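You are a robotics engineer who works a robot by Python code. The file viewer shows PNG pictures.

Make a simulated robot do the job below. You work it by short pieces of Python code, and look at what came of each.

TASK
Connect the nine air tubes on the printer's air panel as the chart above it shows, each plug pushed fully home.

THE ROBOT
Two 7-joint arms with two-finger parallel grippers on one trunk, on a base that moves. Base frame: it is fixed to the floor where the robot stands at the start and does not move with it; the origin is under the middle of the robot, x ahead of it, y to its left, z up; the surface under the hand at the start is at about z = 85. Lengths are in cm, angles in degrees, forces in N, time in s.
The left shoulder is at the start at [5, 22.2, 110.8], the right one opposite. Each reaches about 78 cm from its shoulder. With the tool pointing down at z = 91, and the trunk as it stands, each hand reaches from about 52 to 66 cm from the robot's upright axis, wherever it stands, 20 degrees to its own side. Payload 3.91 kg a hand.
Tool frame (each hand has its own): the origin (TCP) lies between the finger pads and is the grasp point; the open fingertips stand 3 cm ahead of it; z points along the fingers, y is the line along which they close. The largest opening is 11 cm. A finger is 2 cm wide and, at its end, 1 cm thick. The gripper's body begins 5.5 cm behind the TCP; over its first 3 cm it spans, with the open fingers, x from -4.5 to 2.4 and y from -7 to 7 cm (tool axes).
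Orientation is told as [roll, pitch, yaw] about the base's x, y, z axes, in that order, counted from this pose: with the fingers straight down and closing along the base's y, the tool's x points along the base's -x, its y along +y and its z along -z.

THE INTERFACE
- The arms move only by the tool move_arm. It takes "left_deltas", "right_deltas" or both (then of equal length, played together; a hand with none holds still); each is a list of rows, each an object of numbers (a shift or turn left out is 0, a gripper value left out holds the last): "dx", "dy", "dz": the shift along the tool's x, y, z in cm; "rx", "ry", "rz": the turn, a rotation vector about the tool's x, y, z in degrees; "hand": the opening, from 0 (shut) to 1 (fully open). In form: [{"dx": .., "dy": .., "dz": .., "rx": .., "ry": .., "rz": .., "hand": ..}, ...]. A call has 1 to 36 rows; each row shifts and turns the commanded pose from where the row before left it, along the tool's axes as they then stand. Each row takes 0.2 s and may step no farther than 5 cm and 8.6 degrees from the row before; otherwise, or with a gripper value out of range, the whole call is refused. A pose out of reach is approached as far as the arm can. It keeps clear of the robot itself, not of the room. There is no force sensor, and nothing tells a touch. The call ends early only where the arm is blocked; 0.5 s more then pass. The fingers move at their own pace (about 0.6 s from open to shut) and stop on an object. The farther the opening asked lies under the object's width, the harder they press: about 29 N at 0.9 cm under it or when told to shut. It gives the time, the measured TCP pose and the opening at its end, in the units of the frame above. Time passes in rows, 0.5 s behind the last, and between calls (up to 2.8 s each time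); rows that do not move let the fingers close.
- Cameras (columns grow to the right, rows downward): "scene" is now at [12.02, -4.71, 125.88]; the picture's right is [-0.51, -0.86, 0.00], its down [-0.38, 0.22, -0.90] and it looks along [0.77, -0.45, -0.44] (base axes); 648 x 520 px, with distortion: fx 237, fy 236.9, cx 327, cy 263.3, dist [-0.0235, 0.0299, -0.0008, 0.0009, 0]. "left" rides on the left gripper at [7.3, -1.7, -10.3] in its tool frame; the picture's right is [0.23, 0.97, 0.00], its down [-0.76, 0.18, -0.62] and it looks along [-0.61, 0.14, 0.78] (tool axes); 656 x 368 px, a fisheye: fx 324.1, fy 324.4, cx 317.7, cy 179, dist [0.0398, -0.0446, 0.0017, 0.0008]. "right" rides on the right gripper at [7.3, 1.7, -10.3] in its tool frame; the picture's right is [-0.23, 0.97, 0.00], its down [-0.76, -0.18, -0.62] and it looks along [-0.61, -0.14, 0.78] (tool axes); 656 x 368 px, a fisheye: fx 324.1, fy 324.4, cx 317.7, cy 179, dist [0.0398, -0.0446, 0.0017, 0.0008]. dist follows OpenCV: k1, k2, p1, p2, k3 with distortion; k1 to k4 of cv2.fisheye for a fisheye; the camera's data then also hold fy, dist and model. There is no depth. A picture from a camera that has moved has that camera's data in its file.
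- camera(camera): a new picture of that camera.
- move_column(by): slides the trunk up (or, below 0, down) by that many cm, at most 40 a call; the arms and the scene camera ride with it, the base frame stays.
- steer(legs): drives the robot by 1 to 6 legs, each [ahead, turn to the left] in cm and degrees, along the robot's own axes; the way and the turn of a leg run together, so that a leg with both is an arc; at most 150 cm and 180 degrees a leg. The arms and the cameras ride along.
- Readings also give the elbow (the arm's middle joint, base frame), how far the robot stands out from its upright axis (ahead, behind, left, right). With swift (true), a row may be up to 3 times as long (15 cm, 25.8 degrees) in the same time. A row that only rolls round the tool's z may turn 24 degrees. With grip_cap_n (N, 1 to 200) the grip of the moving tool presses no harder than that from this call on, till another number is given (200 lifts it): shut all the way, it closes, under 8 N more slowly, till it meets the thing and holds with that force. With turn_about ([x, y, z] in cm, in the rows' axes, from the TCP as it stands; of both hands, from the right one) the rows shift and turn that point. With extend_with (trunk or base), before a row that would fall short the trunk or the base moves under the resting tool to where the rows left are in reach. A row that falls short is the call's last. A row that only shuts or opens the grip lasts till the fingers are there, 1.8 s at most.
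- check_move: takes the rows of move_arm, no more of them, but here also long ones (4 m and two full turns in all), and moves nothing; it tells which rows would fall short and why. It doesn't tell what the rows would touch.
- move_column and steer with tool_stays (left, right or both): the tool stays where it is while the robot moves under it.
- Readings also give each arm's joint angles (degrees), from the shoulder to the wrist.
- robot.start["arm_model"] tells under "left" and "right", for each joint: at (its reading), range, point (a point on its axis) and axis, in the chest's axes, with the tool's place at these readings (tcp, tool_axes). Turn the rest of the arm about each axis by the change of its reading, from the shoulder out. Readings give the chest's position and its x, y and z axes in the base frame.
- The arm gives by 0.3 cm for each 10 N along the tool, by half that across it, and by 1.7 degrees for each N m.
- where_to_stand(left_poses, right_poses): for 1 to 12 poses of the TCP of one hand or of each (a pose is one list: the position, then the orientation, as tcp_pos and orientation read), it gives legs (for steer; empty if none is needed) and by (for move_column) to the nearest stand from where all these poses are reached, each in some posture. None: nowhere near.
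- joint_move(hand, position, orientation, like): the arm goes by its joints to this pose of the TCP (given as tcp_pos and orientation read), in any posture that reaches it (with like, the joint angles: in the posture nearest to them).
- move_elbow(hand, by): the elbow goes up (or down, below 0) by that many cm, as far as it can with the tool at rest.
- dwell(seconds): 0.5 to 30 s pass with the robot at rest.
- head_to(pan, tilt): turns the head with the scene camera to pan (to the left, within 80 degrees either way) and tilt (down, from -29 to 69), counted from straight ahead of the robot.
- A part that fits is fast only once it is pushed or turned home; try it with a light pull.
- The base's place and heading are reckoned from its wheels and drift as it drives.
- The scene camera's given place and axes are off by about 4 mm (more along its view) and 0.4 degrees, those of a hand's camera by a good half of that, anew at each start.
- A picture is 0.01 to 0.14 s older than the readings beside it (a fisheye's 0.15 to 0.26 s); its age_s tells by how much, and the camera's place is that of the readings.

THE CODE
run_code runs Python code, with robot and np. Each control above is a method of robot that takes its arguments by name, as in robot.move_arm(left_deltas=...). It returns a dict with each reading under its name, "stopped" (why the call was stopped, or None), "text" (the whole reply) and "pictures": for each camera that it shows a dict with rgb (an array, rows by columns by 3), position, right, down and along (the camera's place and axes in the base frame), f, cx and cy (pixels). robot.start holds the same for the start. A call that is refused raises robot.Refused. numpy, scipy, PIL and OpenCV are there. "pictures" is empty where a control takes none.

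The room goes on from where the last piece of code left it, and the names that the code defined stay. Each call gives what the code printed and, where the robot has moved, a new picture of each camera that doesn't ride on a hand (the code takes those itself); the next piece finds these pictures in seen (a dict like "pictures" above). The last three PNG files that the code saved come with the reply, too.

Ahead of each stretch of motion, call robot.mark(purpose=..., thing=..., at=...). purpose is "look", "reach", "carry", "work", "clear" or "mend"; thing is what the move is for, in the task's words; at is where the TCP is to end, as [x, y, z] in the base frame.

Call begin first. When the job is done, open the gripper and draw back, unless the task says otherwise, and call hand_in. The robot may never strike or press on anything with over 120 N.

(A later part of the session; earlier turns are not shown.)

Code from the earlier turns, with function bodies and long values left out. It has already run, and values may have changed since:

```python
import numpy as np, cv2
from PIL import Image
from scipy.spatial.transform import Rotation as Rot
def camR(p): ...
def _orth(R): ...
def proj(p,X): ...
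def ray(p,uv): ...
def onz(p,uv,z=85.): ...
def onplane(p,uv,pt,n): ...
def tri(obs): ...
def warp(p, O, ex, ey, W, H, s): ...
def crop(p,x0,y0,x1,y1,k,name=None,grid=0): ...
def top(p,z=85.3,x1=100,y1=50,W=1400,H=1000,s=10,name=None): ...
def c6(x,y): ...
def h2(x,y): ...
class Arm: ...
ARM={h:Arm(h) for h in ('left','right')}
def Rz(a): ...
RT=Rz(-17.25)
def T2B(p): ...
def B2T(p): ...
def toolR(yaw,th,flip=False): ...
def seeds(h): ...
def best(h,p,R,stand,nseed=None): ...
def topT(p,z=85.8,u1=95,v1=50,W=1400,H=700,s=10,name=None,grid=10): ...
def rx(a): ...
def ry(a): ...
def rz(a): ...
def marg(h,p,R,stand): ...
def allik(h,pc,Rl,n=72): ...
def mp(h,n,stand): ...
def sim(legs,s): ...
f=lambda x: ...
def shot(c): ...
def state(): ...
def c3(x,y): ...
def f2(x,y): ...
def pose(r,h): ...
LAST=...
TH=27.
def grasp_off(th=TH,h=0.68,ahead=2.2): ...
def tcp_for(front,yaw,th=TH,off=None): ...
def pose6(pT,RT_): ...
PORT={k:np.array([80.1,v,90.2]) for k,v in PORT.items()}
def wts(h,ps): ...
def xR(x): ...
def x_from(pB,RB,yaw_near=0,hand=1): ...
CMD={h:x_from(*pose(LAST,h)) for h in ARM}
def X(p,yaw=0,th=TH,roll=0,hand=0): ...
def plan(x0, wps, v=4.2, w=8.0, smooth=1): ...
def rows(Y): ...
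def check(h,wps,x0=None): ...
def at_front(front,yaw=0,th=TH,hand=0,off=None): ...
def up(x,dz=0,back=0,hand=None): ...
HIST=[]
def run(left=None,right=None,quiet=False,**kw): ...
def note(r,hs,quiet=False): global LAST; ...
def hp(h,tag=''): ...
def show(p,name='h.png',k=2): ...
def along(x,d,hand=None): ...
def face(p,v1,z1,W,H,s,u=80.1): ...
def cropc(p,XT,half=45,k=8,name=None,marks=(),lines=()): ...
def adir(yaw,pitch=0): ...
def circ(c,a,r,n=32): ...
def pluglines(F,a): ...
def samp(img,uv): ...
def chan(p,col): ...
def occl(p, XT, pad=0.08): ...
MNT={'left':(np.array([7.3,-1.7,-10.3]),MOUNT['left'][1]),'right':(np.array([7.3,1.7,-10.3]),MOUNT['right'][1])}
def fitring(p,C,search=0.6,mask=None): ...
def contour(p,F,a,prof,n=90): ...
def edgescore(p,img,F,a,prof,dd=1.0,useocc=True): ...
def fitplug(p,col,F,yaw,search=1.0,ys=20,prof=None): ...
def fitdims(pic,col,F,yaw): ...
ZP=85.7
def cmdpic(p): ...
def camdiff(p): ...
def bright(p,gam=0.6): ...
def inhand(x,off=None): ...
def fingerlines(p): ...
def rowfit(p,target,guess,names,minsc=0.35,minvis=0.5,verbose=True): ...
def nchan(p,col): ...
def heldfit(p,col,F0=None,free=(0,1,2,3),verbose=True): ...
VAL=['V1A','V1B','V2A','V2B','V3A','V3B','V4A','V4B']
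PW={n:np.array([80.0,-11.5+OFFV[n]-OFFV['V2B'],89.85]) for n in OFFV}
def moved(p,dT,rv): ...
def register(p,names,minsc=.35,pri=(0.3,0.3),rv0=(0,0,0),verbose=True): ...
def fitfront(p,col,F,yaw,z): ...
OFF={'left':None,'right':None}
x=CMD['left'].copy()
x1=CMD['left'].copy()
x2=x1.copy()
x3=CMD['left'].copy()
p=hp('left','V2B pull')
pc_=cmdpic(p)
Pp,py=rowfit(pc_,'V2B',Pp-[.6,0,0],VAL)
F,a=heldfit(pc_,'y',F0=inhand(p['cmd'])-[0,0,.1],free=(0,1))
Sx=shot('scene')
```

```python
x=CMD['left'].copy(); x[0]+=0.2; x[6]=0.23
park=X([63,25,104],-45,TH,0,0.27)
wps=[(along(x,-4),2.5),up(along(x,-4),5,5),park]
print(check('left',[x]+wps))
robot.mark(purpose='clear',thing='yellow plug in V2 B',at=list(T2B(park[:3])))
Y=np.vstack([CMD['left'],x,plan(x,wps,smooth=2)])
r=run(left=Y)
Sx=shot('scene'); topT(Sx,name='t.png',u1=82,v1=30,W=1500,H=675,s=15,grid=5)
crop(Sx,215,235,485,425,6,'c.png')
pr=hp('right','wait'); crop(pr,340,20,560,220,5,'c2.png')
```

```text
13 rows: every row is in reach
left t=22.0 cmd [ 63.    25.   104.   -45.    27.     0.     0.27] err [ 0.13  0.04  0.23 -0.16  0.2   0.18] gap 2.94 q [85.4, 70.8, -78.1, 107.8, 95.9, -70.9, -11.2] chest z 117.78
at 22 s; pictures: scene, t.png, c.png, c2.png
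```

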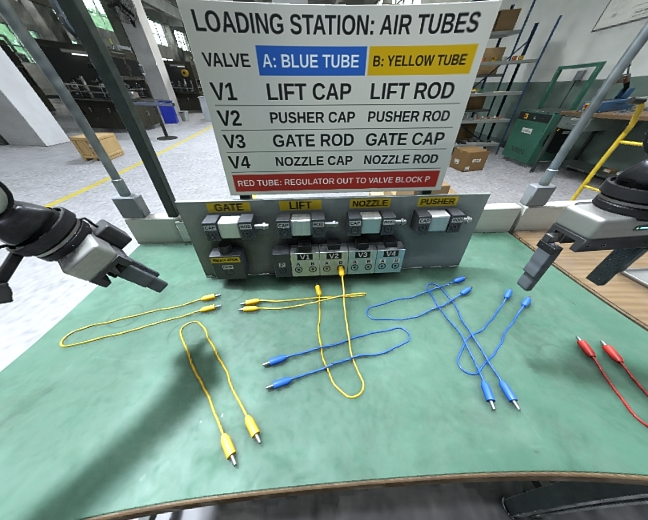

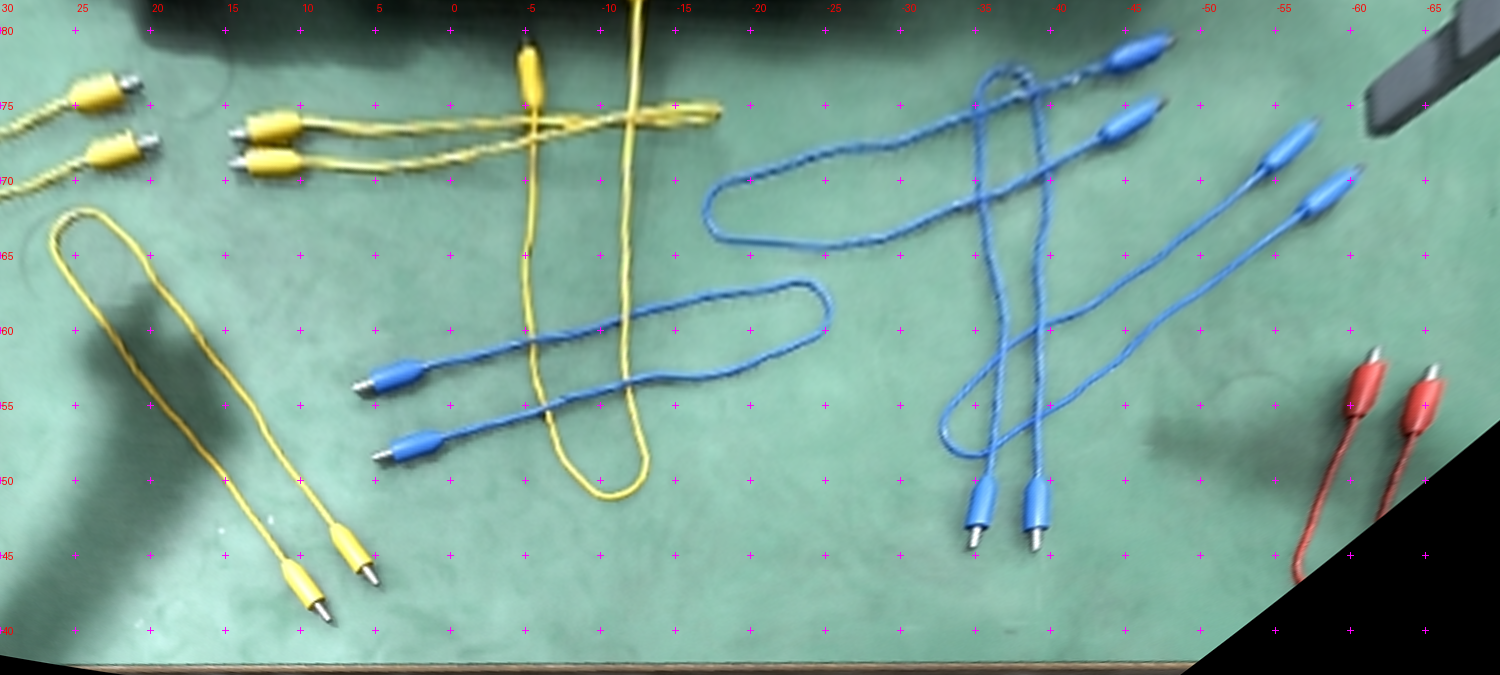

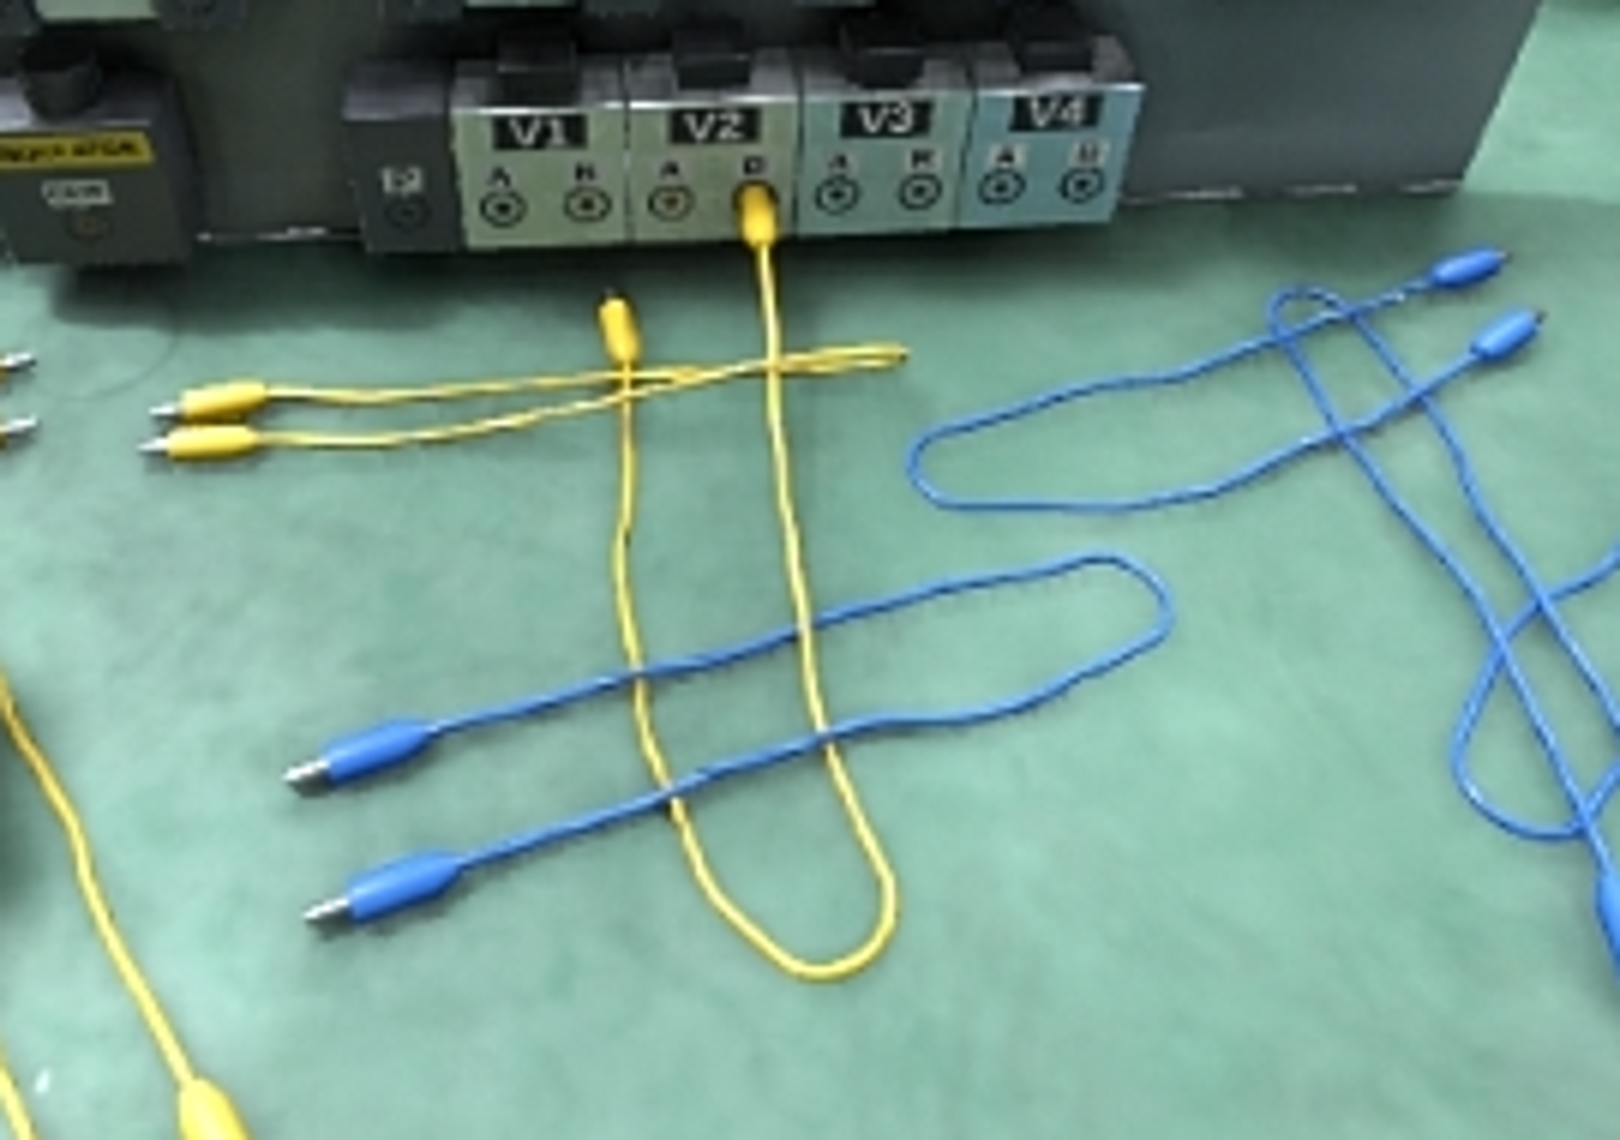

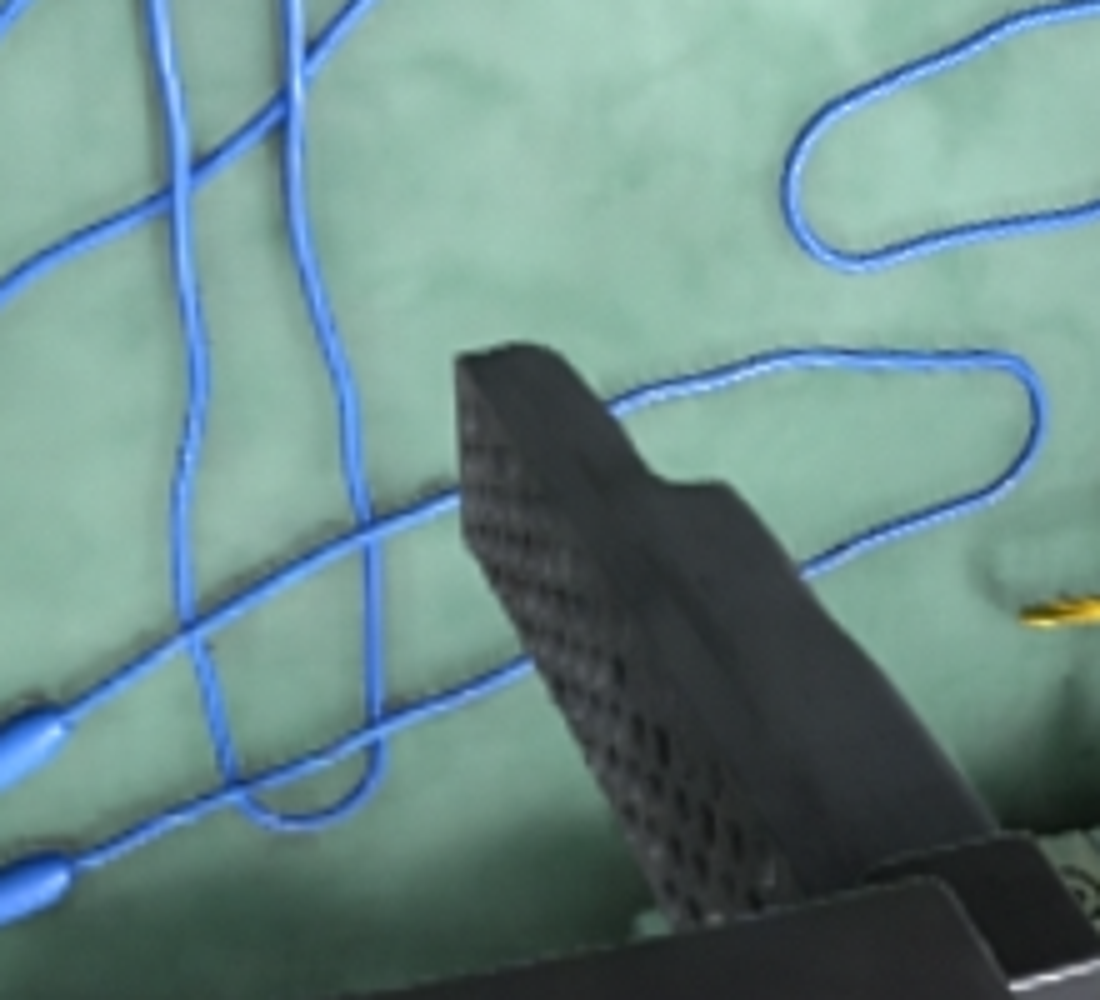

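```python
Image.fromarray(face(Sx,30,112,80*20,28*20,20,u=80.1)).save('f.png')
# gripper sample points (tool frame)
def boxpts(lo,hi,st=0.8):
    g=[np.linspace(a,b,max(2,int((b-a)/st)+1)) for a,b in zip(lo,hi)]; Q=np.stack(np.meshgrid(*g),-1).reshape(-1,3)
    on=(np.isclose(Q,lo)|np.isclose(Q,hi)).any(1); return Q[on]
def cylpts(r,z0,z1):
    return np.array([[r*np.cos(t),r*np.sin(t),z] for t in np.linspace(0,6.28,24) for z in np.linspace(z0,z1,6)])
BODY=np.vstack([boxpts((-2.4,-5.5,-7.5),(2.4,5.5,-5.5)),boxpts((-4.5,-5.5,-11),(2.4,5.5,-6.5)),cylpts(4.2,-15,-11),cylpts(5,-23,-15)])
def gpts(h,gap):
    s=1 if h=='right' else -1; g=gap/2
    o=[BODY,boxpts((6,s*1.7-2.3,-14.5),(11,s*1.7+2.3,-9))]
    for k in (1,-1):
        for (x,y1,z0,z1) in ((0.95,1.0,0.3,3),(1.0,1.6,-2.5,0.4),(1.1,2.1,-5.5,-2.5)):
            ys=sorted([k*g,k*(g+y1)]); o.append(boxpts((-x,ys[0],z0),(x,ys[1],z1),0.5))
    return np.vstack(o)
OBST={'plate':((83.6,-47.8,85),(86,27.5,150)),'valves':((80,-28.6,87.3),(84,6.5,97)),'reg':((80,14,87.3),(84,22.5,98))}
for n,v in (('G',15.1),('L',-1.9),('N',-18.9),('Pu',-35.9)): OBST['cyl'+n]=((80,v-6.2,99.6),(84,v+6.2,104.6)); OBST['rod'+n]=((81,v-10,101),(83,v,103.2))
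DONE={'V2B':'Y2'}
def clear(h,x,gap=3.0,skip=()):
    Q=x[:3]+gpts(h,gap)@xR(x).T; out=[]
    ob=dict(OBST)
    for n in DONE: c=PORT[n]; ob[n]=((c[0]-3.3,c[1]-.7,c[2]-.7),(c[0],c[1]+.7,c[2]+.7))
    for n,(lo,hi) in ob.items():
        if n in skip: continue
        d=np.maximum(np.array(lo)-Q,Q-np.array(hi)); out.append((round(float((np.linalg.norm(np.maximum(d,0),axis=1)+np.minimum(d.max(1),0)).min()),2),n))
    return sorted(out)[:3]
B4a=fitplug(pr,'b',[78.6,-47,85.75],-68); B4b=fitplug(pr,'b',[74.3,-46.3,85.75],-57); print(B4a,B4b)
def grasp(F,yaw,gyaw=None,th=TH,hand=0.27):
    gyaw=yaw if gyaw is None else gyaw
    G=np.array(F)-1.7*adir(yaw); return at_front(G+1.7*adir(gyaw),gyaw,th,hand)
for gy in (-68,-60,-50,-45):
    g=grasp(B4a[0],B4a[1],gy); print(gy,clear('right',g),clear('right',along(g,-5)))
print(clear('right',grasp(B4b[0],B4b[1])))
```

```text
(array([ 78.16978382, -46.91806584,  85.75      ]), np.float64(-69.9782199269501), np.float64(5.782876102695988)) (array([ 73.87397449, -46.24620262,  85.75      ]), np.float64(-61.44098030958656), np.float64(5.689749071957285))
-68 [(-0.44, 'cylPu'), (0.88, 'plate'), (0.96, 'rodPu')] [(-1.56, 'cylPu'), (-0.56, 'rodPu'), (1.73, 'plate')]
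-60 [(-0.44, 'cylPu'), (0.96, 'rodPu'), (1.21, 'plate')] [(-1.06, 'cylPu'), (-0.06, 'rodPu'), (2.34, 'plate')]
-50 [(-0.44, 'cylPu'), (1.06, 'rodPu'), (1.74, 'plate')] [(-0.4, 'cylPu'), (0.79, 'rodPu'), (3.2, 'plate')]
-45 [(-0.09, 'cylPu'), (1.32, 'rodPu'), (2.06, 'plate')] [(0.07, 'cylPu'), (1.18, 'rodPu'), (3.67, 'plate')]
[(2.87, 'cylPu'), (4.15, 'rodPu'), (5.67, 'plate')]
at 22 s; pictures: f.png
```

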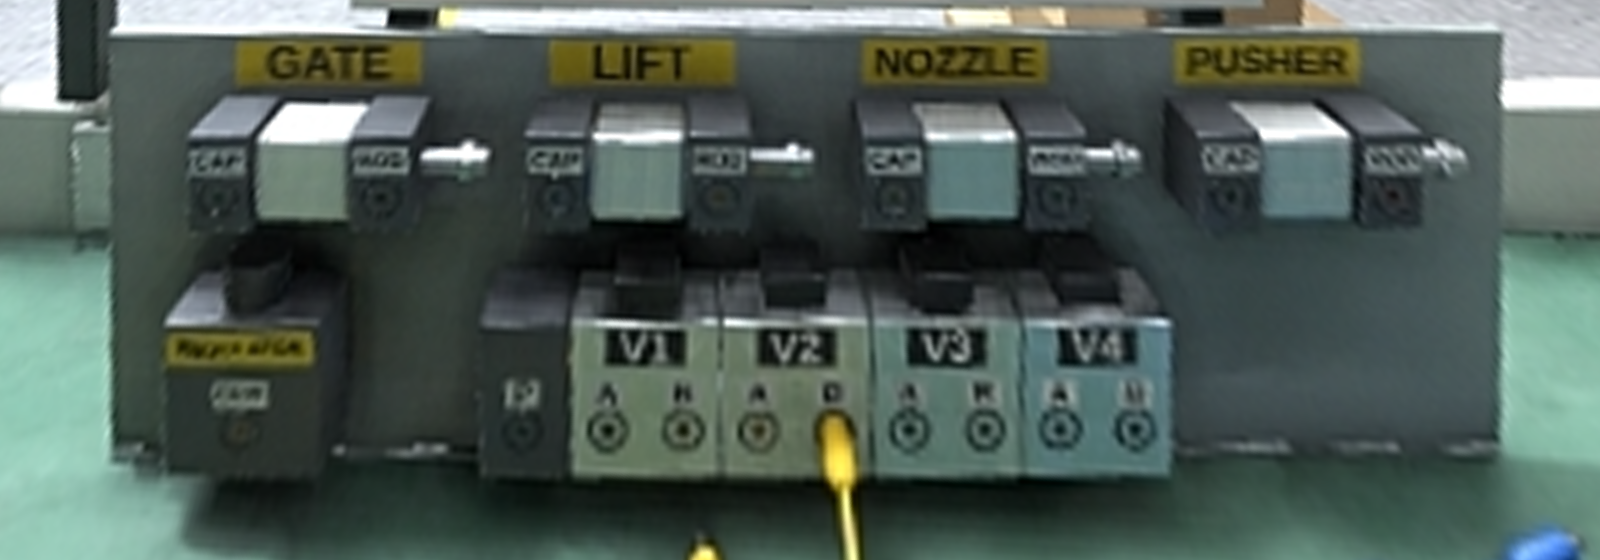

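```python
for n,v in (('G',15.1),('L',-1.6),('N',-18.5),('Pu',-35.3)): OBST['cyl'+n]=((80,v-5.8,100),(84,v+5.8,105)); OBST['rod'+n]=((81,v-10,101),(83,v,103.2))
for th in (27,35,40):
    for gy in (-60,-52,-45):
        g=grasp(B4a[0],B4a[1],gy,th); print(th,gy,clear('right',g)[:2],clear('right',up(g,3.5,0)+[-1.5,0,0,0,0,0,0])[:1],clear('right',along(g,-4))[:1])
def chest(r=None):
    r=r or LAST; return np.array(r['chest position']),np.array(r['chest axes']).T
def postures(h,x,n=72):
    c,Rc=chest(); Rc=_orth(Rc); o=allik(h,Rc.T@(T2B(x[:3])-c),Rc.T@RT@xR(x),n); return o
g=grasp(B4a[0],B4a[1],-48,38)
for nm,x in (('B4a',g),('V4A',at_front(PW['V4A'],0,38)),('B3',at_front([47,-35.2,85.8],172)),('Y4',at_front([71,13,85.8],90))):
    print(nm)
    for m,q,e in sorted(postures('right',x,24),key=lambda t:-t[0])[:6]: print('  ',round(m),q.round(),e.round())
```

```text
27 -60 [(-0.04, 'cylPu'), (0.96, 'rodPu')] [(0.1, 'cylPu')] [(-0.87, 'cylPu')]
27 -52 [(-0.04, 'cylPu'), (1.0, 'rodPu')] [(0.26, 'cylPu')] [(-0.4, 'cylPu')]
27 -45 [(-0.04, 'cylPu'), (1.32, 'rodPu')] [(0.27, 'cylPu')] [(0.03, 'cylPu')]
35 -60 [(0.31, 'cylPu'), (1.47, 'rodPu')] [(0.13, 'cylPu')] [(-0.02, 'cylPu')]
35 -52 [(0.64, 'cylPu'), (2.03, 'rodPu')] [(0.68, 'cylPu')] [(0.7, 'cylPu')]
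35 -45 [(1.4, 'cylPu'), (2.71, 'rodPu')] [(1.15, 'cylPu')] [(1.37, 'cylPu')]
40 -60 [(0.73, 'cylPu'), (2.11, 'rodPu')] [(0.63, 'cylPu')] [(0.56, 'cylPu')]
40 -52 [(1.49, 'cylPu'), (2.87, 'rodPu')] [(1.22, 'cylPu')] [(1.53, 'cylPu')]
40 -45 [(2.3, 'cylPu'), (3.54, 'plate')] [(1.82, 'cylPu')] [(2.29, 'cylPu')]
B4a
   47 [ 76.  51. -96.  78.  44. -68.  93.] [ 25. -44.  -5.]
   41 [ 61.  50. -73.  78.  35. -74.  85.] [ 23. -44.  -9.]
   36 [ 49.  46. -52.  78.  25. -79.  77.] [ 22. -43. -14.]
   33 [ 32.  13.   5.  78. -16. -82.  39.] [ 22. -29. -23.]
   32 [ 40.  39. -34.  78.  15. -83.  68.] [ 22. -40. -17.]
   31 [ 33.  22.  -7.  78.  -6. -84.  49.] [ 22. -33. -22.]
V4A
   50 [ 75.  44. -89.  94.  44. -62.  65.] [ 27. -41.  -6.]
   46 [ 60.  42. -69.  94.  38. -69.  56.] [ 26. -41. -11.]
   40 [ 48.  36. -51.  94.  31. -75.  46.] [ 25. -39. -16.]
   38 [  89.   42. -109.   94.   49.  -53.   75.] [ 28. -41.  -1.]
   35 [ 40.  28. -36.  94.  23. -80.  36.] [ 23. -35. -20.]
   33 [  89.   42. -109.   94. -131.   53. -105.] [ 28. -41.  -1.]
B3
   25 [  76.   70.  -98.  107.   99.  -90. -134.] [ 17. -50.  -3.]
   25 [ 76.  70. -98. 107. -81.  90.  46.] [ 17. -50.  -3.]
   14 [ 104.   65. -133.  107.  108.  -78. -137.] [ 19. -49.   2.]
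   14 [ 104.   65. -133.  107.  -72.   78.   43.] [ 19. -49.   2.]
   13 [  43.   68.  -58.  107.   91. -102. -133.] [ 15. -49.  -9.]
   13 [ 43.  68. -58. 107. -89. 102.  47.] [ 15. -49.  -9.]
Y4
   15 [ 75.  -8. -90.  40.  98. -60. -45.] [ 33. -16.  -7.]
   15 [ 75.  -8. -90.  40. -82.  60. 135.] [ 33. -16.  -7.]
   14 [ 70.  -9. -77.  40.  84. -65. -45.] [ 33. -16.  -9.]
   14 [ 70.  -9. -77.  40. -96.  65. 135.] [ 33. -16.  -9.]
   14 [  81.   -9. -104.   40.  113.  -55.  -47.] [ 34. -16.  -5.]
   14 [  81.   -9. -104.   40.  -67.   55.  133.] [ 34. -16.  -5.]
at 22 s; pictures: none, as the robot has not moved
```

```python
def jpath(h,q1,n=10):
    c,Rc=chest(); q0=np.array(LAST[h+'_joint angles'])
    for t in np.linspace(0,1,n+1):
        p_,R_,pts,_=ARM[h].fk(q0+(q1-q0)*t,True); print(B2T(c+Rc@p_).round(1),B2T(Rc@R_[:,2]).round(2),'elbow',B2T(c+Rc@pts[3]).round())
g=grasp(B4a[0],B4a[1],-50,40,hand=0.31); pre=along(g,-4.5); print(pre)
mid=along(g,-11); mid[0]-=4; print(mid)
o=sorted(postures('right',mid,72),key=lambda t:-t[0])
for m,q,e in o[:12]: print(round(m),q.round(),e.round())
q1=min(o,key=lambda t:np.abs(t[1][0]-55)+abs(t[1][5]+70))[1]; print(q1.round())
jpath('right',q1)
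```

```text
[ 74.6599331  -41.83158231  91.45812093 -50.          40.           0.           0.31      ]
[ 67.97428968 -38.63095712  96.43740981 -50.          40.           0.           0.31      ]
29 [  97.   58. -112.  110.   49.  -86.  111.] [ 22. -47.   1.]
29 [  97.   58. -112.  110. -131.   86.  -69.] [ 22. -47.   1.]
26 [  90.   60. -103.  110.   47.  -89.  108.] [ 22. -47.  -1.]
26 [  90.   60. -103.  110. -133.   89.  -72.] [ 22. -47.  -1.]
26 [ 104.   57. -121.  110.   52.  -82.  113.] [ 23. -46.   3.]
26 [ 104.   57. -121.  110. -128.   82.  -67.] [ 23. -46.   3.]
23 [ 82.  60. -93. 110.  44. -92. 105.] [ 21. -47.  -2.]
23 [  82.   60.  -93.  110. -136.   92.  -75.] [ 21. -47.  -2.]
21 [ 74.  60. -83. 110.  41. -94. 102.] [ 21. -47.  -4.]
21 [  74.   60.  -83.  110. -139.   94.  -78.] [ 21. -47.  -4.]
18 [ 110.   54. -129.  110.   54.  -79.  116.] [ 23. -46.   5.]
18 [ 110.   54. -129.  110. -126.   79.  -64.] [ 23. -46.   5.]
[  59.   58.  -64.  110.   34. -100.   95.]
[ 56.6 -44.5 106.9] [ 0.  0. -1.] elbow [ 29. -54. 128.]
[ 55.8 -47.8 105. ] [ 0.01 -0.05 -1.  ] elbow [ 28. -55. 126.]
[ 55.1 -49.9 102.8] [ 0.02 -0.09 -1.  ] elbow [ 27. -56. 123.]
[ 54.9 -51.1 100.4] [ 0.02 -0.13 -0.99] elbow [ 27. -56. 120.]
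[ 55.3 -51.3  98. ] [ 0.03 -0.17 -0.99] elbow [ 27. -56. 118.]
[ 56.3 -50.7  96. ] [ 0.04 -0.21 -0.98] elbow [ 28. -56. 115.]
[ 58.  -49.3  94.5] [ 0.08 -0.26 -0.96] elbow [ 30. -55. 113.]
[ 60.1 -47.3  93.7] [ 0.13 -0.32 -0.94] elbow [ 32. -54. 111.]
[ 62.6 -44.8  93.7] [ 0.2  -0.38 -0.9 ] elbow [ 35. -53. 110.]
[ 65.3 -41.8  94.6] [ 0.3  -0.44 -0.85] elbow [ 37. -52. 109.]
[ 68.  -38.6  96.5] [ 0.41 -0.49 -0.77] elbow [ 40. -50. 110.]
at 22 s; pictures: none, as the robot has not moved
```

```python
def jmove(h,x,like):
    ps=pose6(x[:3],xR(x)); r=robot.joint_move(hand=h,position=ps[:3],orientation=ps[3:],like=[float(t) for t in like])
    hand=CMD[h][6]; CMD[h]=x.copy(); CMD[h][6]=hand; print('stopped:',r['stopped']); note(r,[h]); return r
robot.mark(purpose='reach',thing='first plug of a blue tube (V4 A)',at=list(T2B(g[:3])))
r=jmove('right',mid,[72,60,-80,110,40,-95,101])
print(check('right',[pre,g]))
if np.abs(HIST[-1][2][:3]-mid[:3]).max()<0.6:
    r=run(right=plan(CMD['right'],[(pre,2.5)],smooth=1))
    p=hp('right','B4a pre'); show(p); print(camdiff(p))
    pc_=cmdpic(p); F,yaw,s=fitplug(pc_,'b',B4a[0]*[1,1,0]+[0,0,ZP],B4a[1]); print(F,yaw,s)
    cropc(pc_,F-adir(yaw),name='c.png',half=60,k=6,lines=pluglines(F,adir(yaw))+fingerlines(p))
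```

```text
stopped: None
right t=25.3 cmd [ 67.97 -38.63  96.44 -50.    40.     0.     1.  ] err [ 0.09  0.03  0.08 -0.15 -0.2   0.  ] gap 11.02 q [68.7, 59.3, -76.8, 109.2, 38.9, -96.1, 99.6] chest z 117.81
4 rows: every row is in reach
right t=26.8 cmd [ 74.66 -41.83  91.46 -50.    40.     0.     0.31] err [-0.01 -0.01 -0.05 -0.15 -0.2   0.  ] gap 3.4 q [66.0, 52.1, -77.4, 87.5, 35.5, -82.7, 92.5] chest z 117.81
(array([0.09, 0.12, 0.07]), array([ 0.04, -0.01, -0.1 ]))
[ 78.15158717 -47.08345286  85.7       ] -70.58276302146588 4.506218060277001
at 27 s; pictures: scene, h.png, c.png
```

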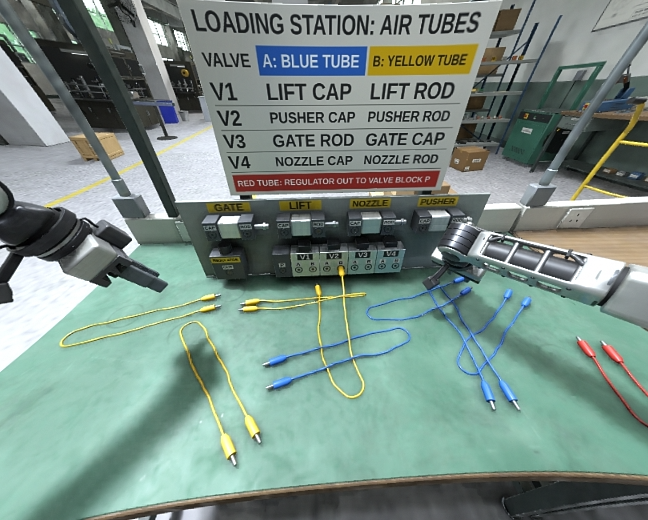

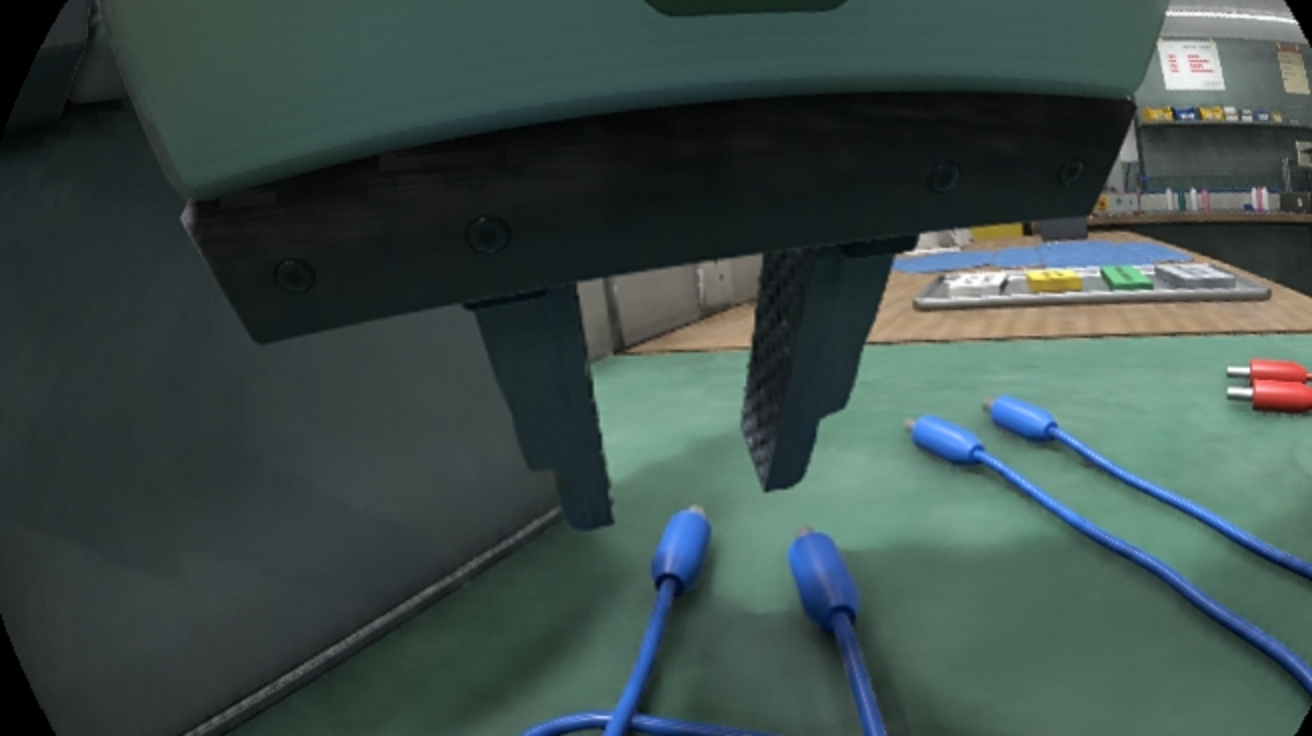

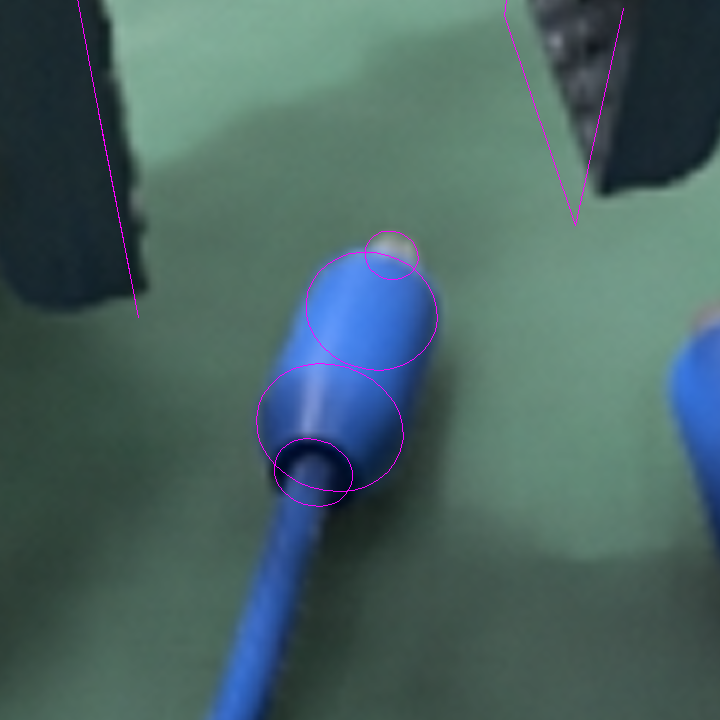

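```python
MNT0={h:(MNT[h][0].copy(),MNT[h][1].copy()) for h in MNT}
MNT['left']=(MNT0['left'][0]+0.16*MNT0['left'][1][:,1],MNT0['left'][1]@Rot.from_rotvec([0,0,0]).as_matrix())
MNT['right']=(MNT0['right'][0]-0.05*MNT0['right'][1][:,1]+[0,0.1,0],MNT0['right'][1])
def grasp_off(th=TH,h=0.8,ahead=2.2):
    t=np.radians(th); a=np.array([-np.cos(t),0,np.sin(t)]); up_=np.array([-np.sin(t),0,-np.cos(t)])
    return np.array([1,0,3.])+(ahead-(th-27)*0.015)*a+h*up_
for n in PW: PW[n]=np.array([80.1,PW[n][1],90.0])
pc_=cmdpic(p); F,yaw,s=fitplug(pc_,'b',[78.15,-47.05,ZP],-70,search=.4); print(F,yaw)
g=grasp(F,yaw,-50,40,hand=0.31); print(g,clear('right',g))
def pick(h,g,tag=''):
    Y=plan(CMD[h],[(along(g,-1),3),(g,1.5)],smooth=1); cl=g.copy(); cl[6]=0
    r=run(**{h:np.vstack([Y,g,cl])}); p=hp(h,tag+' grasp'); print('camdiff',camdiff(p)); return p
p=pick('right',g,'B4a'); show(p)
pc_=cmdpic(p); F,a=heldfit(pc_,'b',free=(0,1)); heldfit(pc_,'b')
cropc(bright(pc_),F-a,name='c.png',half=50,k=8,lines=pluglines(F,a)+fingerlines(p))
```

```text
[ 78.17466589 -46.91713858  85.7       ] -70.41002922367797
[ 76.66150448 -44.19151002  87.84092094 -50.          40.           0.           0.31      ] [(1.68, 'cylPu'), (3.07, 'rodPu'), (3.2, 'plate')]
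right t=28.5 cmd [ 76.66 -44.19  87.84 -50.    40.     0.     0.  ] err [0.19 0.06 0.22 0.05 0.1  0.  ] gap 1.26 q [63.3, 49.2, -77.6, 76.8, 33.8, -74.4, 89.9] chest z 117.81
camdiff (array([0.02, 0.01, 0.21]), array([-0.05, -0.21,  0.1 ]))
held: along 0.01 side -0.07 yaw 0.0 pitch 0.0 score 3.68 n 30
held: along 0.01 side -0.08 yaw 1.3 pitch -0.2 score 3.72 n 30
at 29 s; pictures: scene, h.png, c.png
```

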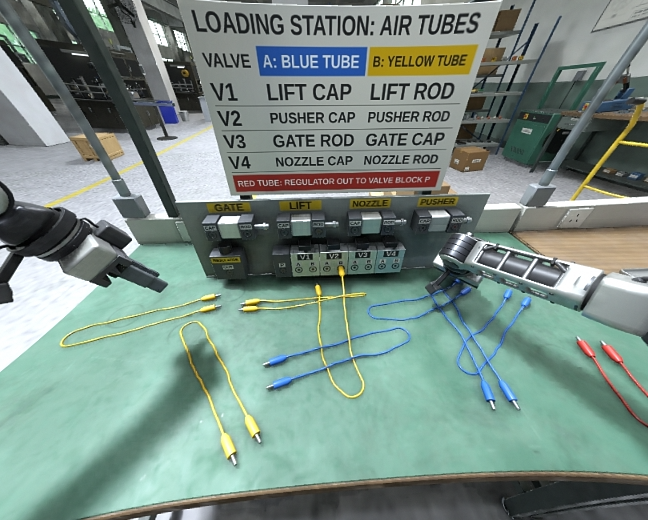

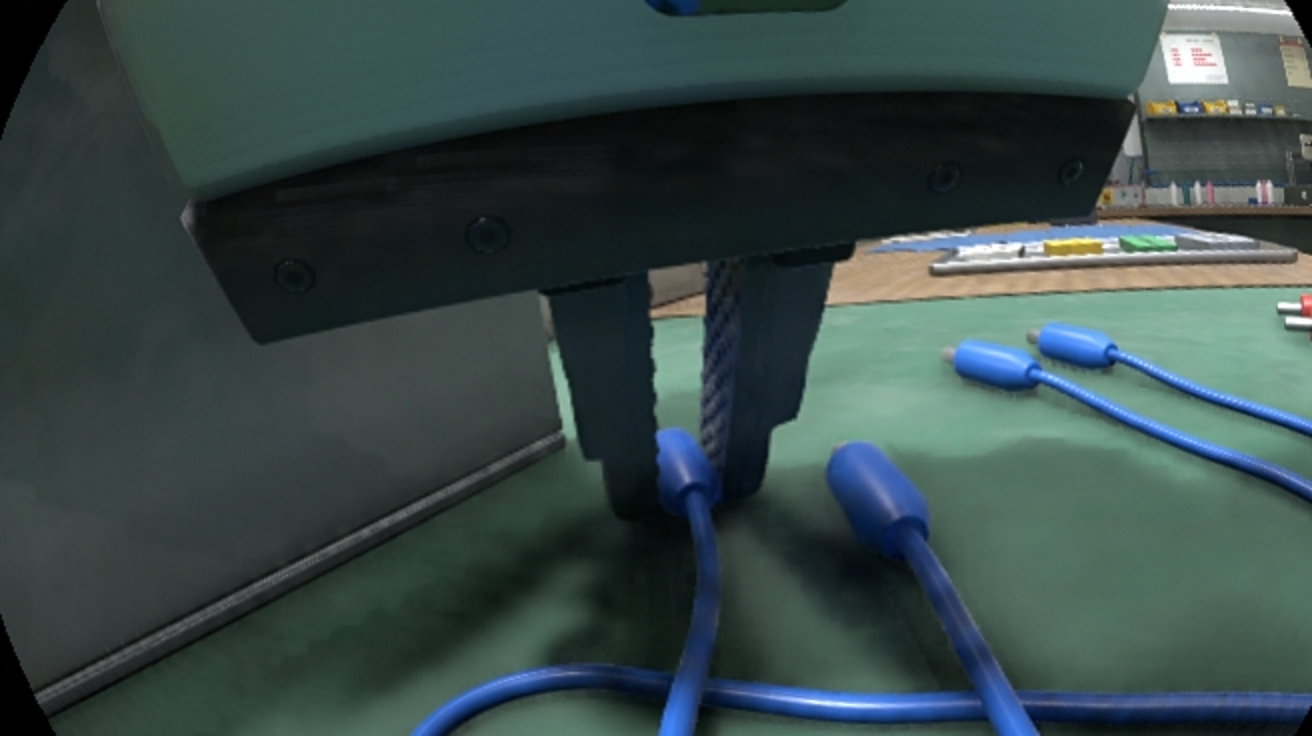

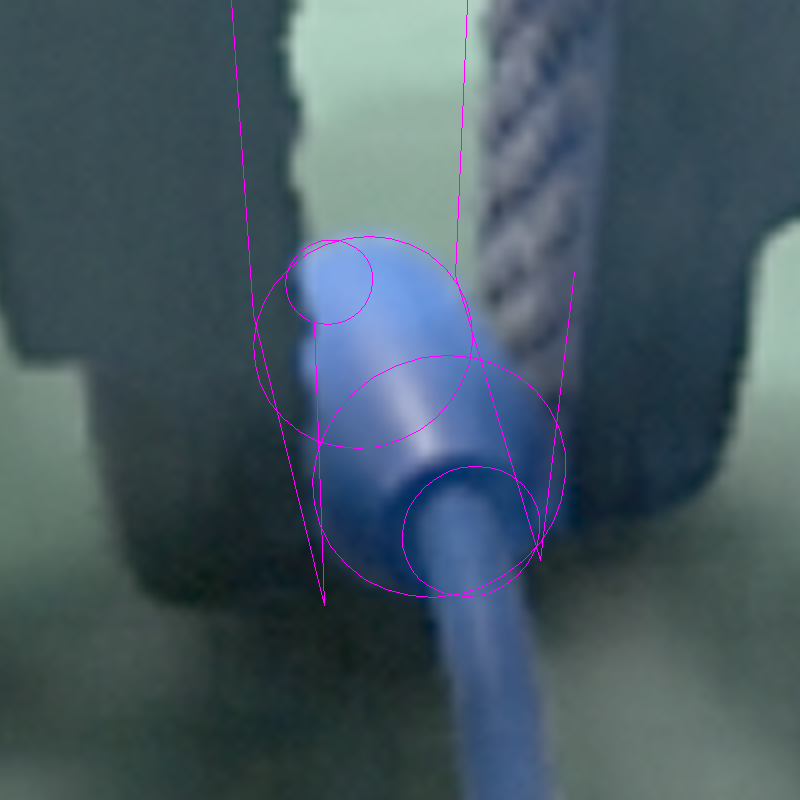

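```python
def pathclear(h,Y,gap=1.4):
    return min((clear(h,x,gap)[0]+(i,) for i,x in enumerate(Y)))
def offof(x,F): return xR(x).T@(np.array(F)-x[:3])
x=CMD['right']; OFF['right']=offof(x,F+0.3*a-[0,0,0.09]); print(OFF['right'])
pi=at_front(PW['V4A']-[2.3,0,0],0,40,off=OFF['right'])
w1=x.copy(); w1[:3]+=[-3,1,3]; w1[3]+=6
w2=up(pi,1,2.0); w2[1]-=2
Y=plan(x,[(w1,2.5),w2,(pi,2)],smooth=2); print(len(Y),pathclear('right',Y),check('right',[w1,w2,pi,up(pi,0,-2.8)]))
robot.mark(purpose='carry',thing='blue plug to V4 A',at=list(T2B(up(pi,0,-2.3)[:3])))
r=run(right=Y)
p=hp('right','V4A pre'); show(p); print(camdiff(p)); pc_=cmdpic(p)
Pp,py=rowfit(pc_,'V4A',PW['V4A'],VAL); print(Pp)
F0=inhand(p['cmd'],OFF['right']); F,a=heldfit(pc_,'b',F0=F0,free=(0,1)); print(F,Pp-F); F2,a2=heldfit(pc_,'b',F0=F0)
cropc(bright(pc_),F,name='c.png',half=45,k=9,lines=pluglines(F,a)+[circ(Pp,adir(0),rr) for rr in (.35,1.02)])
cropc(bright(pc_),F,name='c2.png',half=45,k=9)
```

```text
[-1.22935948 -0.06649669  3.94381554]
12 (1.68, 'cylPu', 0) 8 rows: every row is in reach
right t=31.7 cmd [ 74.32 -22.83  92.23   0.    40.     0.     0.  ] err [ 0.03  0.12  0.03 -0.06 -0.2   0.23] gap 1.26 q [68.3, 46.4, -82.6, 101.6, 37.4, -65.5, 67.4] chest z 117.95
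(array([ 0.11, -0.06,  0.2 ]), array([ 0.14,  0.19, -0.19]))
rings ['V1A', 'V1B', 'V2A', 'V3A', 'V3B'] res px [ 0.01  0.03 -0.02 -0.06  0.02  0.03 -0.01  0.01  0.01 -0.01] yaw -0.05 slope -0.22
[ 80.13351657 -23.05268368  89.88930757]
held: along -0.01 side 0.00 yaw 0.0 pitch 0.0 score 5.25 n 23
[ 77.79170118 -22.89982025  90.        ] [ 2.34181539 -0.15286343 -0.11069243]
held: along -0.01 side 0.01 yaw 0.7 pitch 1.9 score 5.39 n 23
at 32 s; pictures: scene, h.png, c.png, c2.png
```

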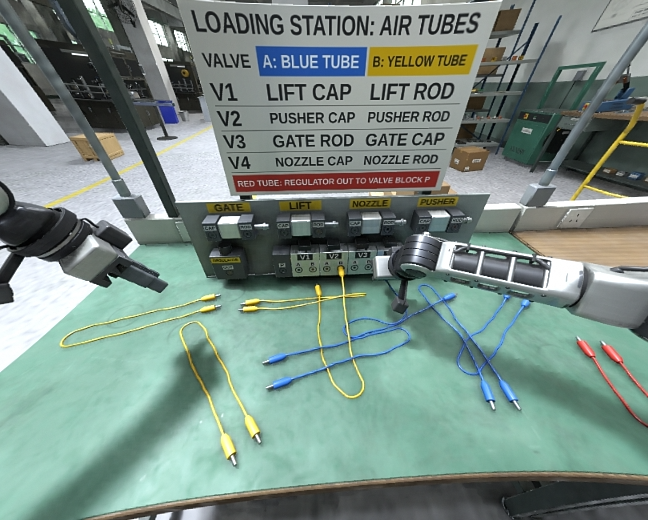

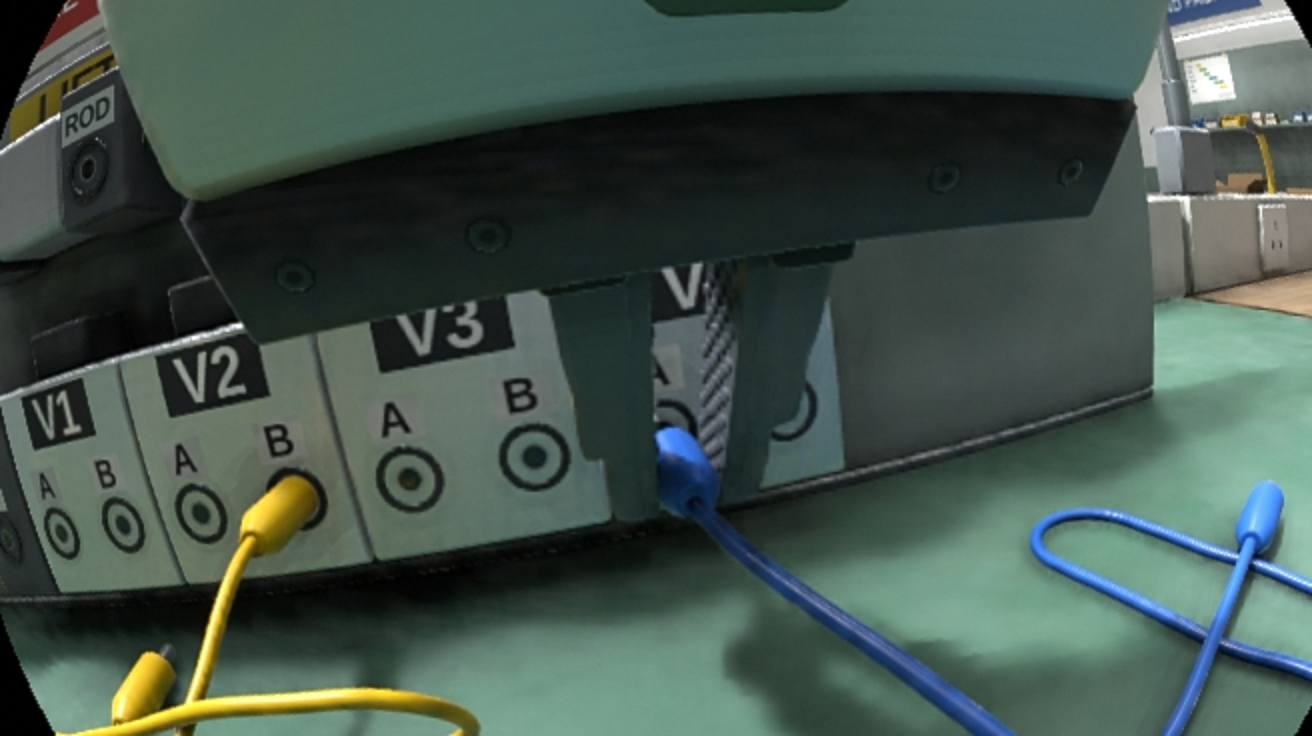

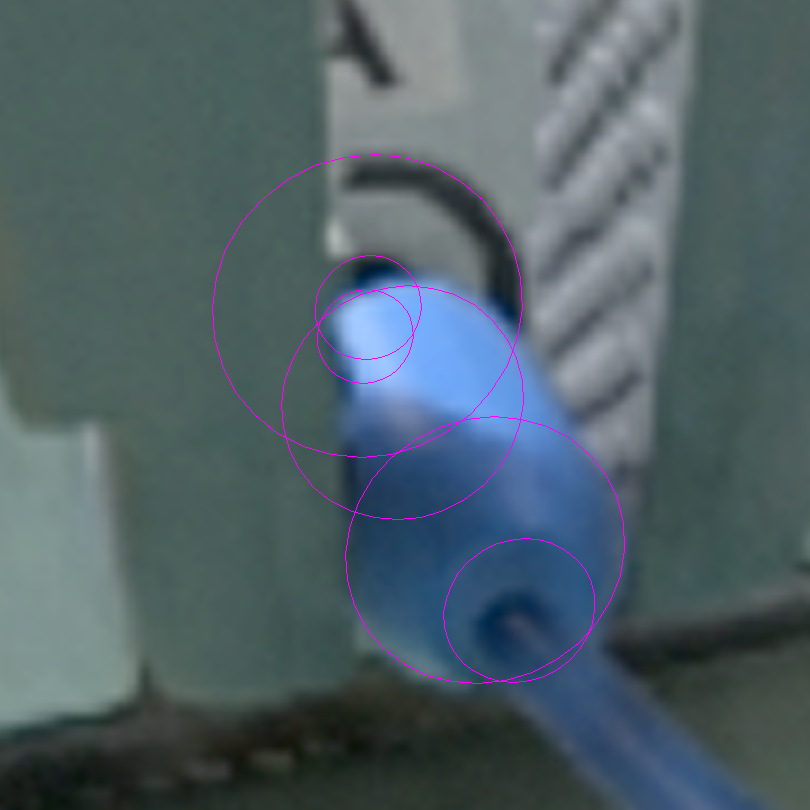

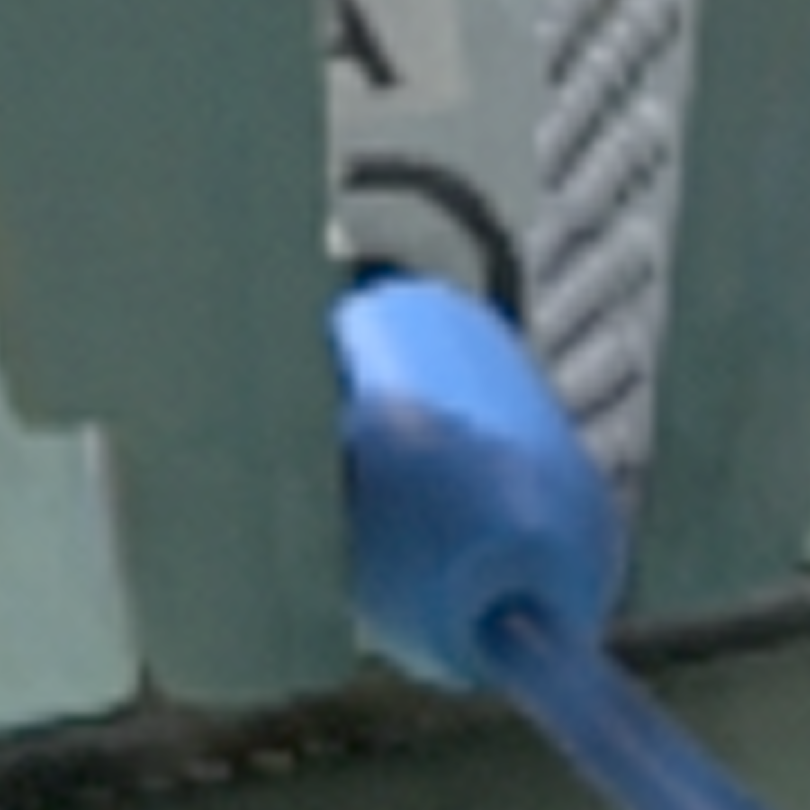

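```python
def measure(h,col,target,Pp,names=None,tag='',save=True):
    p=hp(h,target+' '+tag); pc_=cmdpic(p)
    Pp,py=rowfit(pc_,target,Pp,names or [n for n in VAL if n not in DONE and n!=target]); 
    F,a=heldfit(pc_,col,F0=inhand(p['cmd'],OFF[h]),free=(0,1))
    print('camdiff',camdiff(p),'port',Pp.round(2),'port-plug',(Pp-F).round(3))
    if save: cropc(bright(pc_),F,name='c.png',half=45,k=7,lines=pluglines(F,a)[:1]+pluglines(F,a)[2:]+[circ(Pp,adir(0),rr) for rr in (1.02,)])
    return p,Pp,F
def enter(h,d,depth=0.45,stem=1.4):
    x1=CMD[h].copy(); x1[:3]+=[max(0,d[0]-stem-0.45),d[1],d[2]]
    x2=x1.copy(); x2[0]=CMD[h][0]+d[0]-stem+depth
    return run(**{h:plan(CMD[h],[(x1,0.5),(x2,0.45)],smooth=1)})
robot.mark(purpose='work',thing='push blue plug into V4 A',at=list(T2B(CMD['right'][:3]+[2.4,0,0])))
r=enter('right',Pp-F+[0,-0.02,0.0])
p,Pp,F=measure('right','b','V4A',Pp,tag='enter')
```

```text
right t=32.9 cmd [ 75.72 -23.01  92.12   0.    40.     0.     0.  ] err [-0.34  0.07 -0.12 -0.22 -0.7   0.15] gap 1.26 q [68.6, 45.1, -82.3, 98.4, 38.9, -64.5, 65.4] chest z 117.87
rings ['V1A', 'V1B', 'V2A', 'V3A', 'V3B'] res px [-0.07 -0.05  0.04  0.02  0.07  0.07 -0.07 -0.07  0.03  0.02] yaw -0.03 slope -0.23
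held: along -0.04 side -0.04 yaw 0.0 pitch 0.0 score 4.88 n 23
camdiff (array([-0.33,  0.02,  0.22]), array([ 0.18,  0.7 , -0.14])) port [ 80.55 -23.07  90.09] port-plug [1.393 0.043 0.205]
at 33 s; pictures: scene, c.png
```

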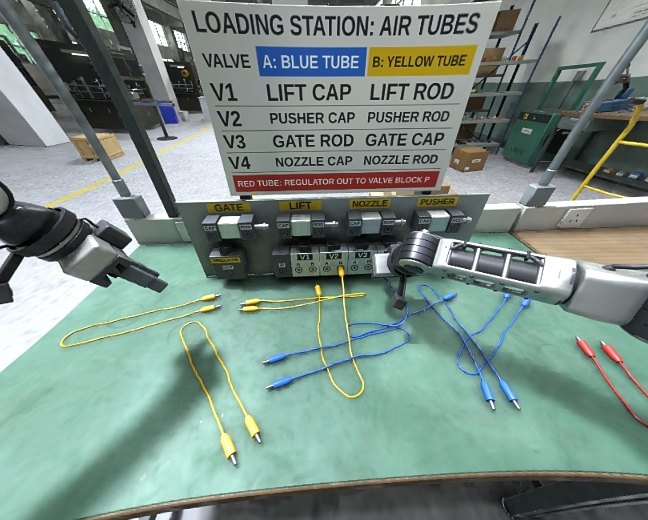

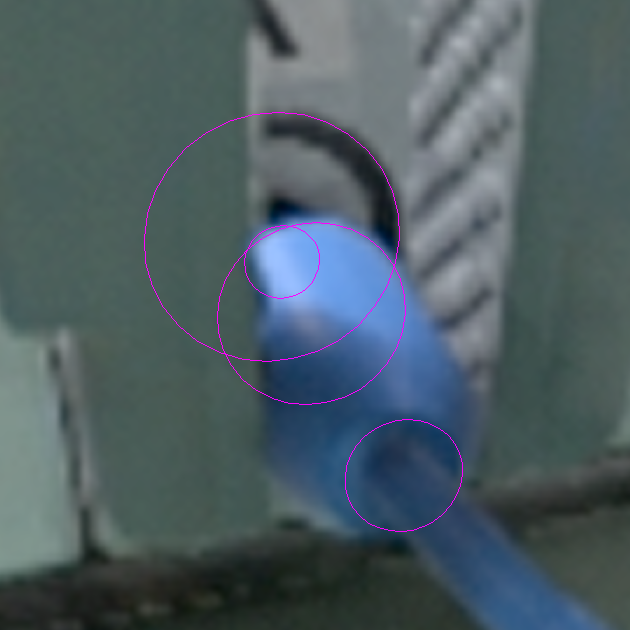

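```python
x=CMD['right'].copy(); x[0]-=0.7; x1=x.copy(); x1[2]+=0.17; x1[1]+=0.02
robot.mark(purpose='mend',thing='line the blue plug up with V4 A',at=list(T2B(x1[:3])))
r=run(right=np.vstack([CMD['right'],(x+x1)/2-[0.1,0,0,0,0,0,0],x1]))
p,Pp,F=measure('right','b','V4A',Pp-[.4,0,0],tag='back')
```

```text
right t=33.6 cmd [ 75.02 -22.99  92.29   0.    40.     0.     0.  ] err [-0.1   0.14 -0.08 -0.12  0.    0.15] gap 1.26 q [68.4, 45.8, -82.1, 99.9, 37.9, -65.0, 66.2] chest z 117.82
rings ['V1A', 'V1B', 'V2A', 'V3A', 'V3B'] res px [-0.01 -0.01  0.04  0.04 -0.03 -0.02 -0.   -0.03  0.01  0.02] yaw -0.01 slope -0.23
held: along -0.05 side -0.03 yaw 0.0 pitch 0.0 score 4.38 n 23
camdiff (array([ 0.1 , -0.01,  0.07]), array([ 0.25,  0.09, -0.14])) port [ 80.11 -23.1   90.01] port-plug [ 1.672 -0.017 -0.051]
at 34 s; pictures: scene, c.png
```

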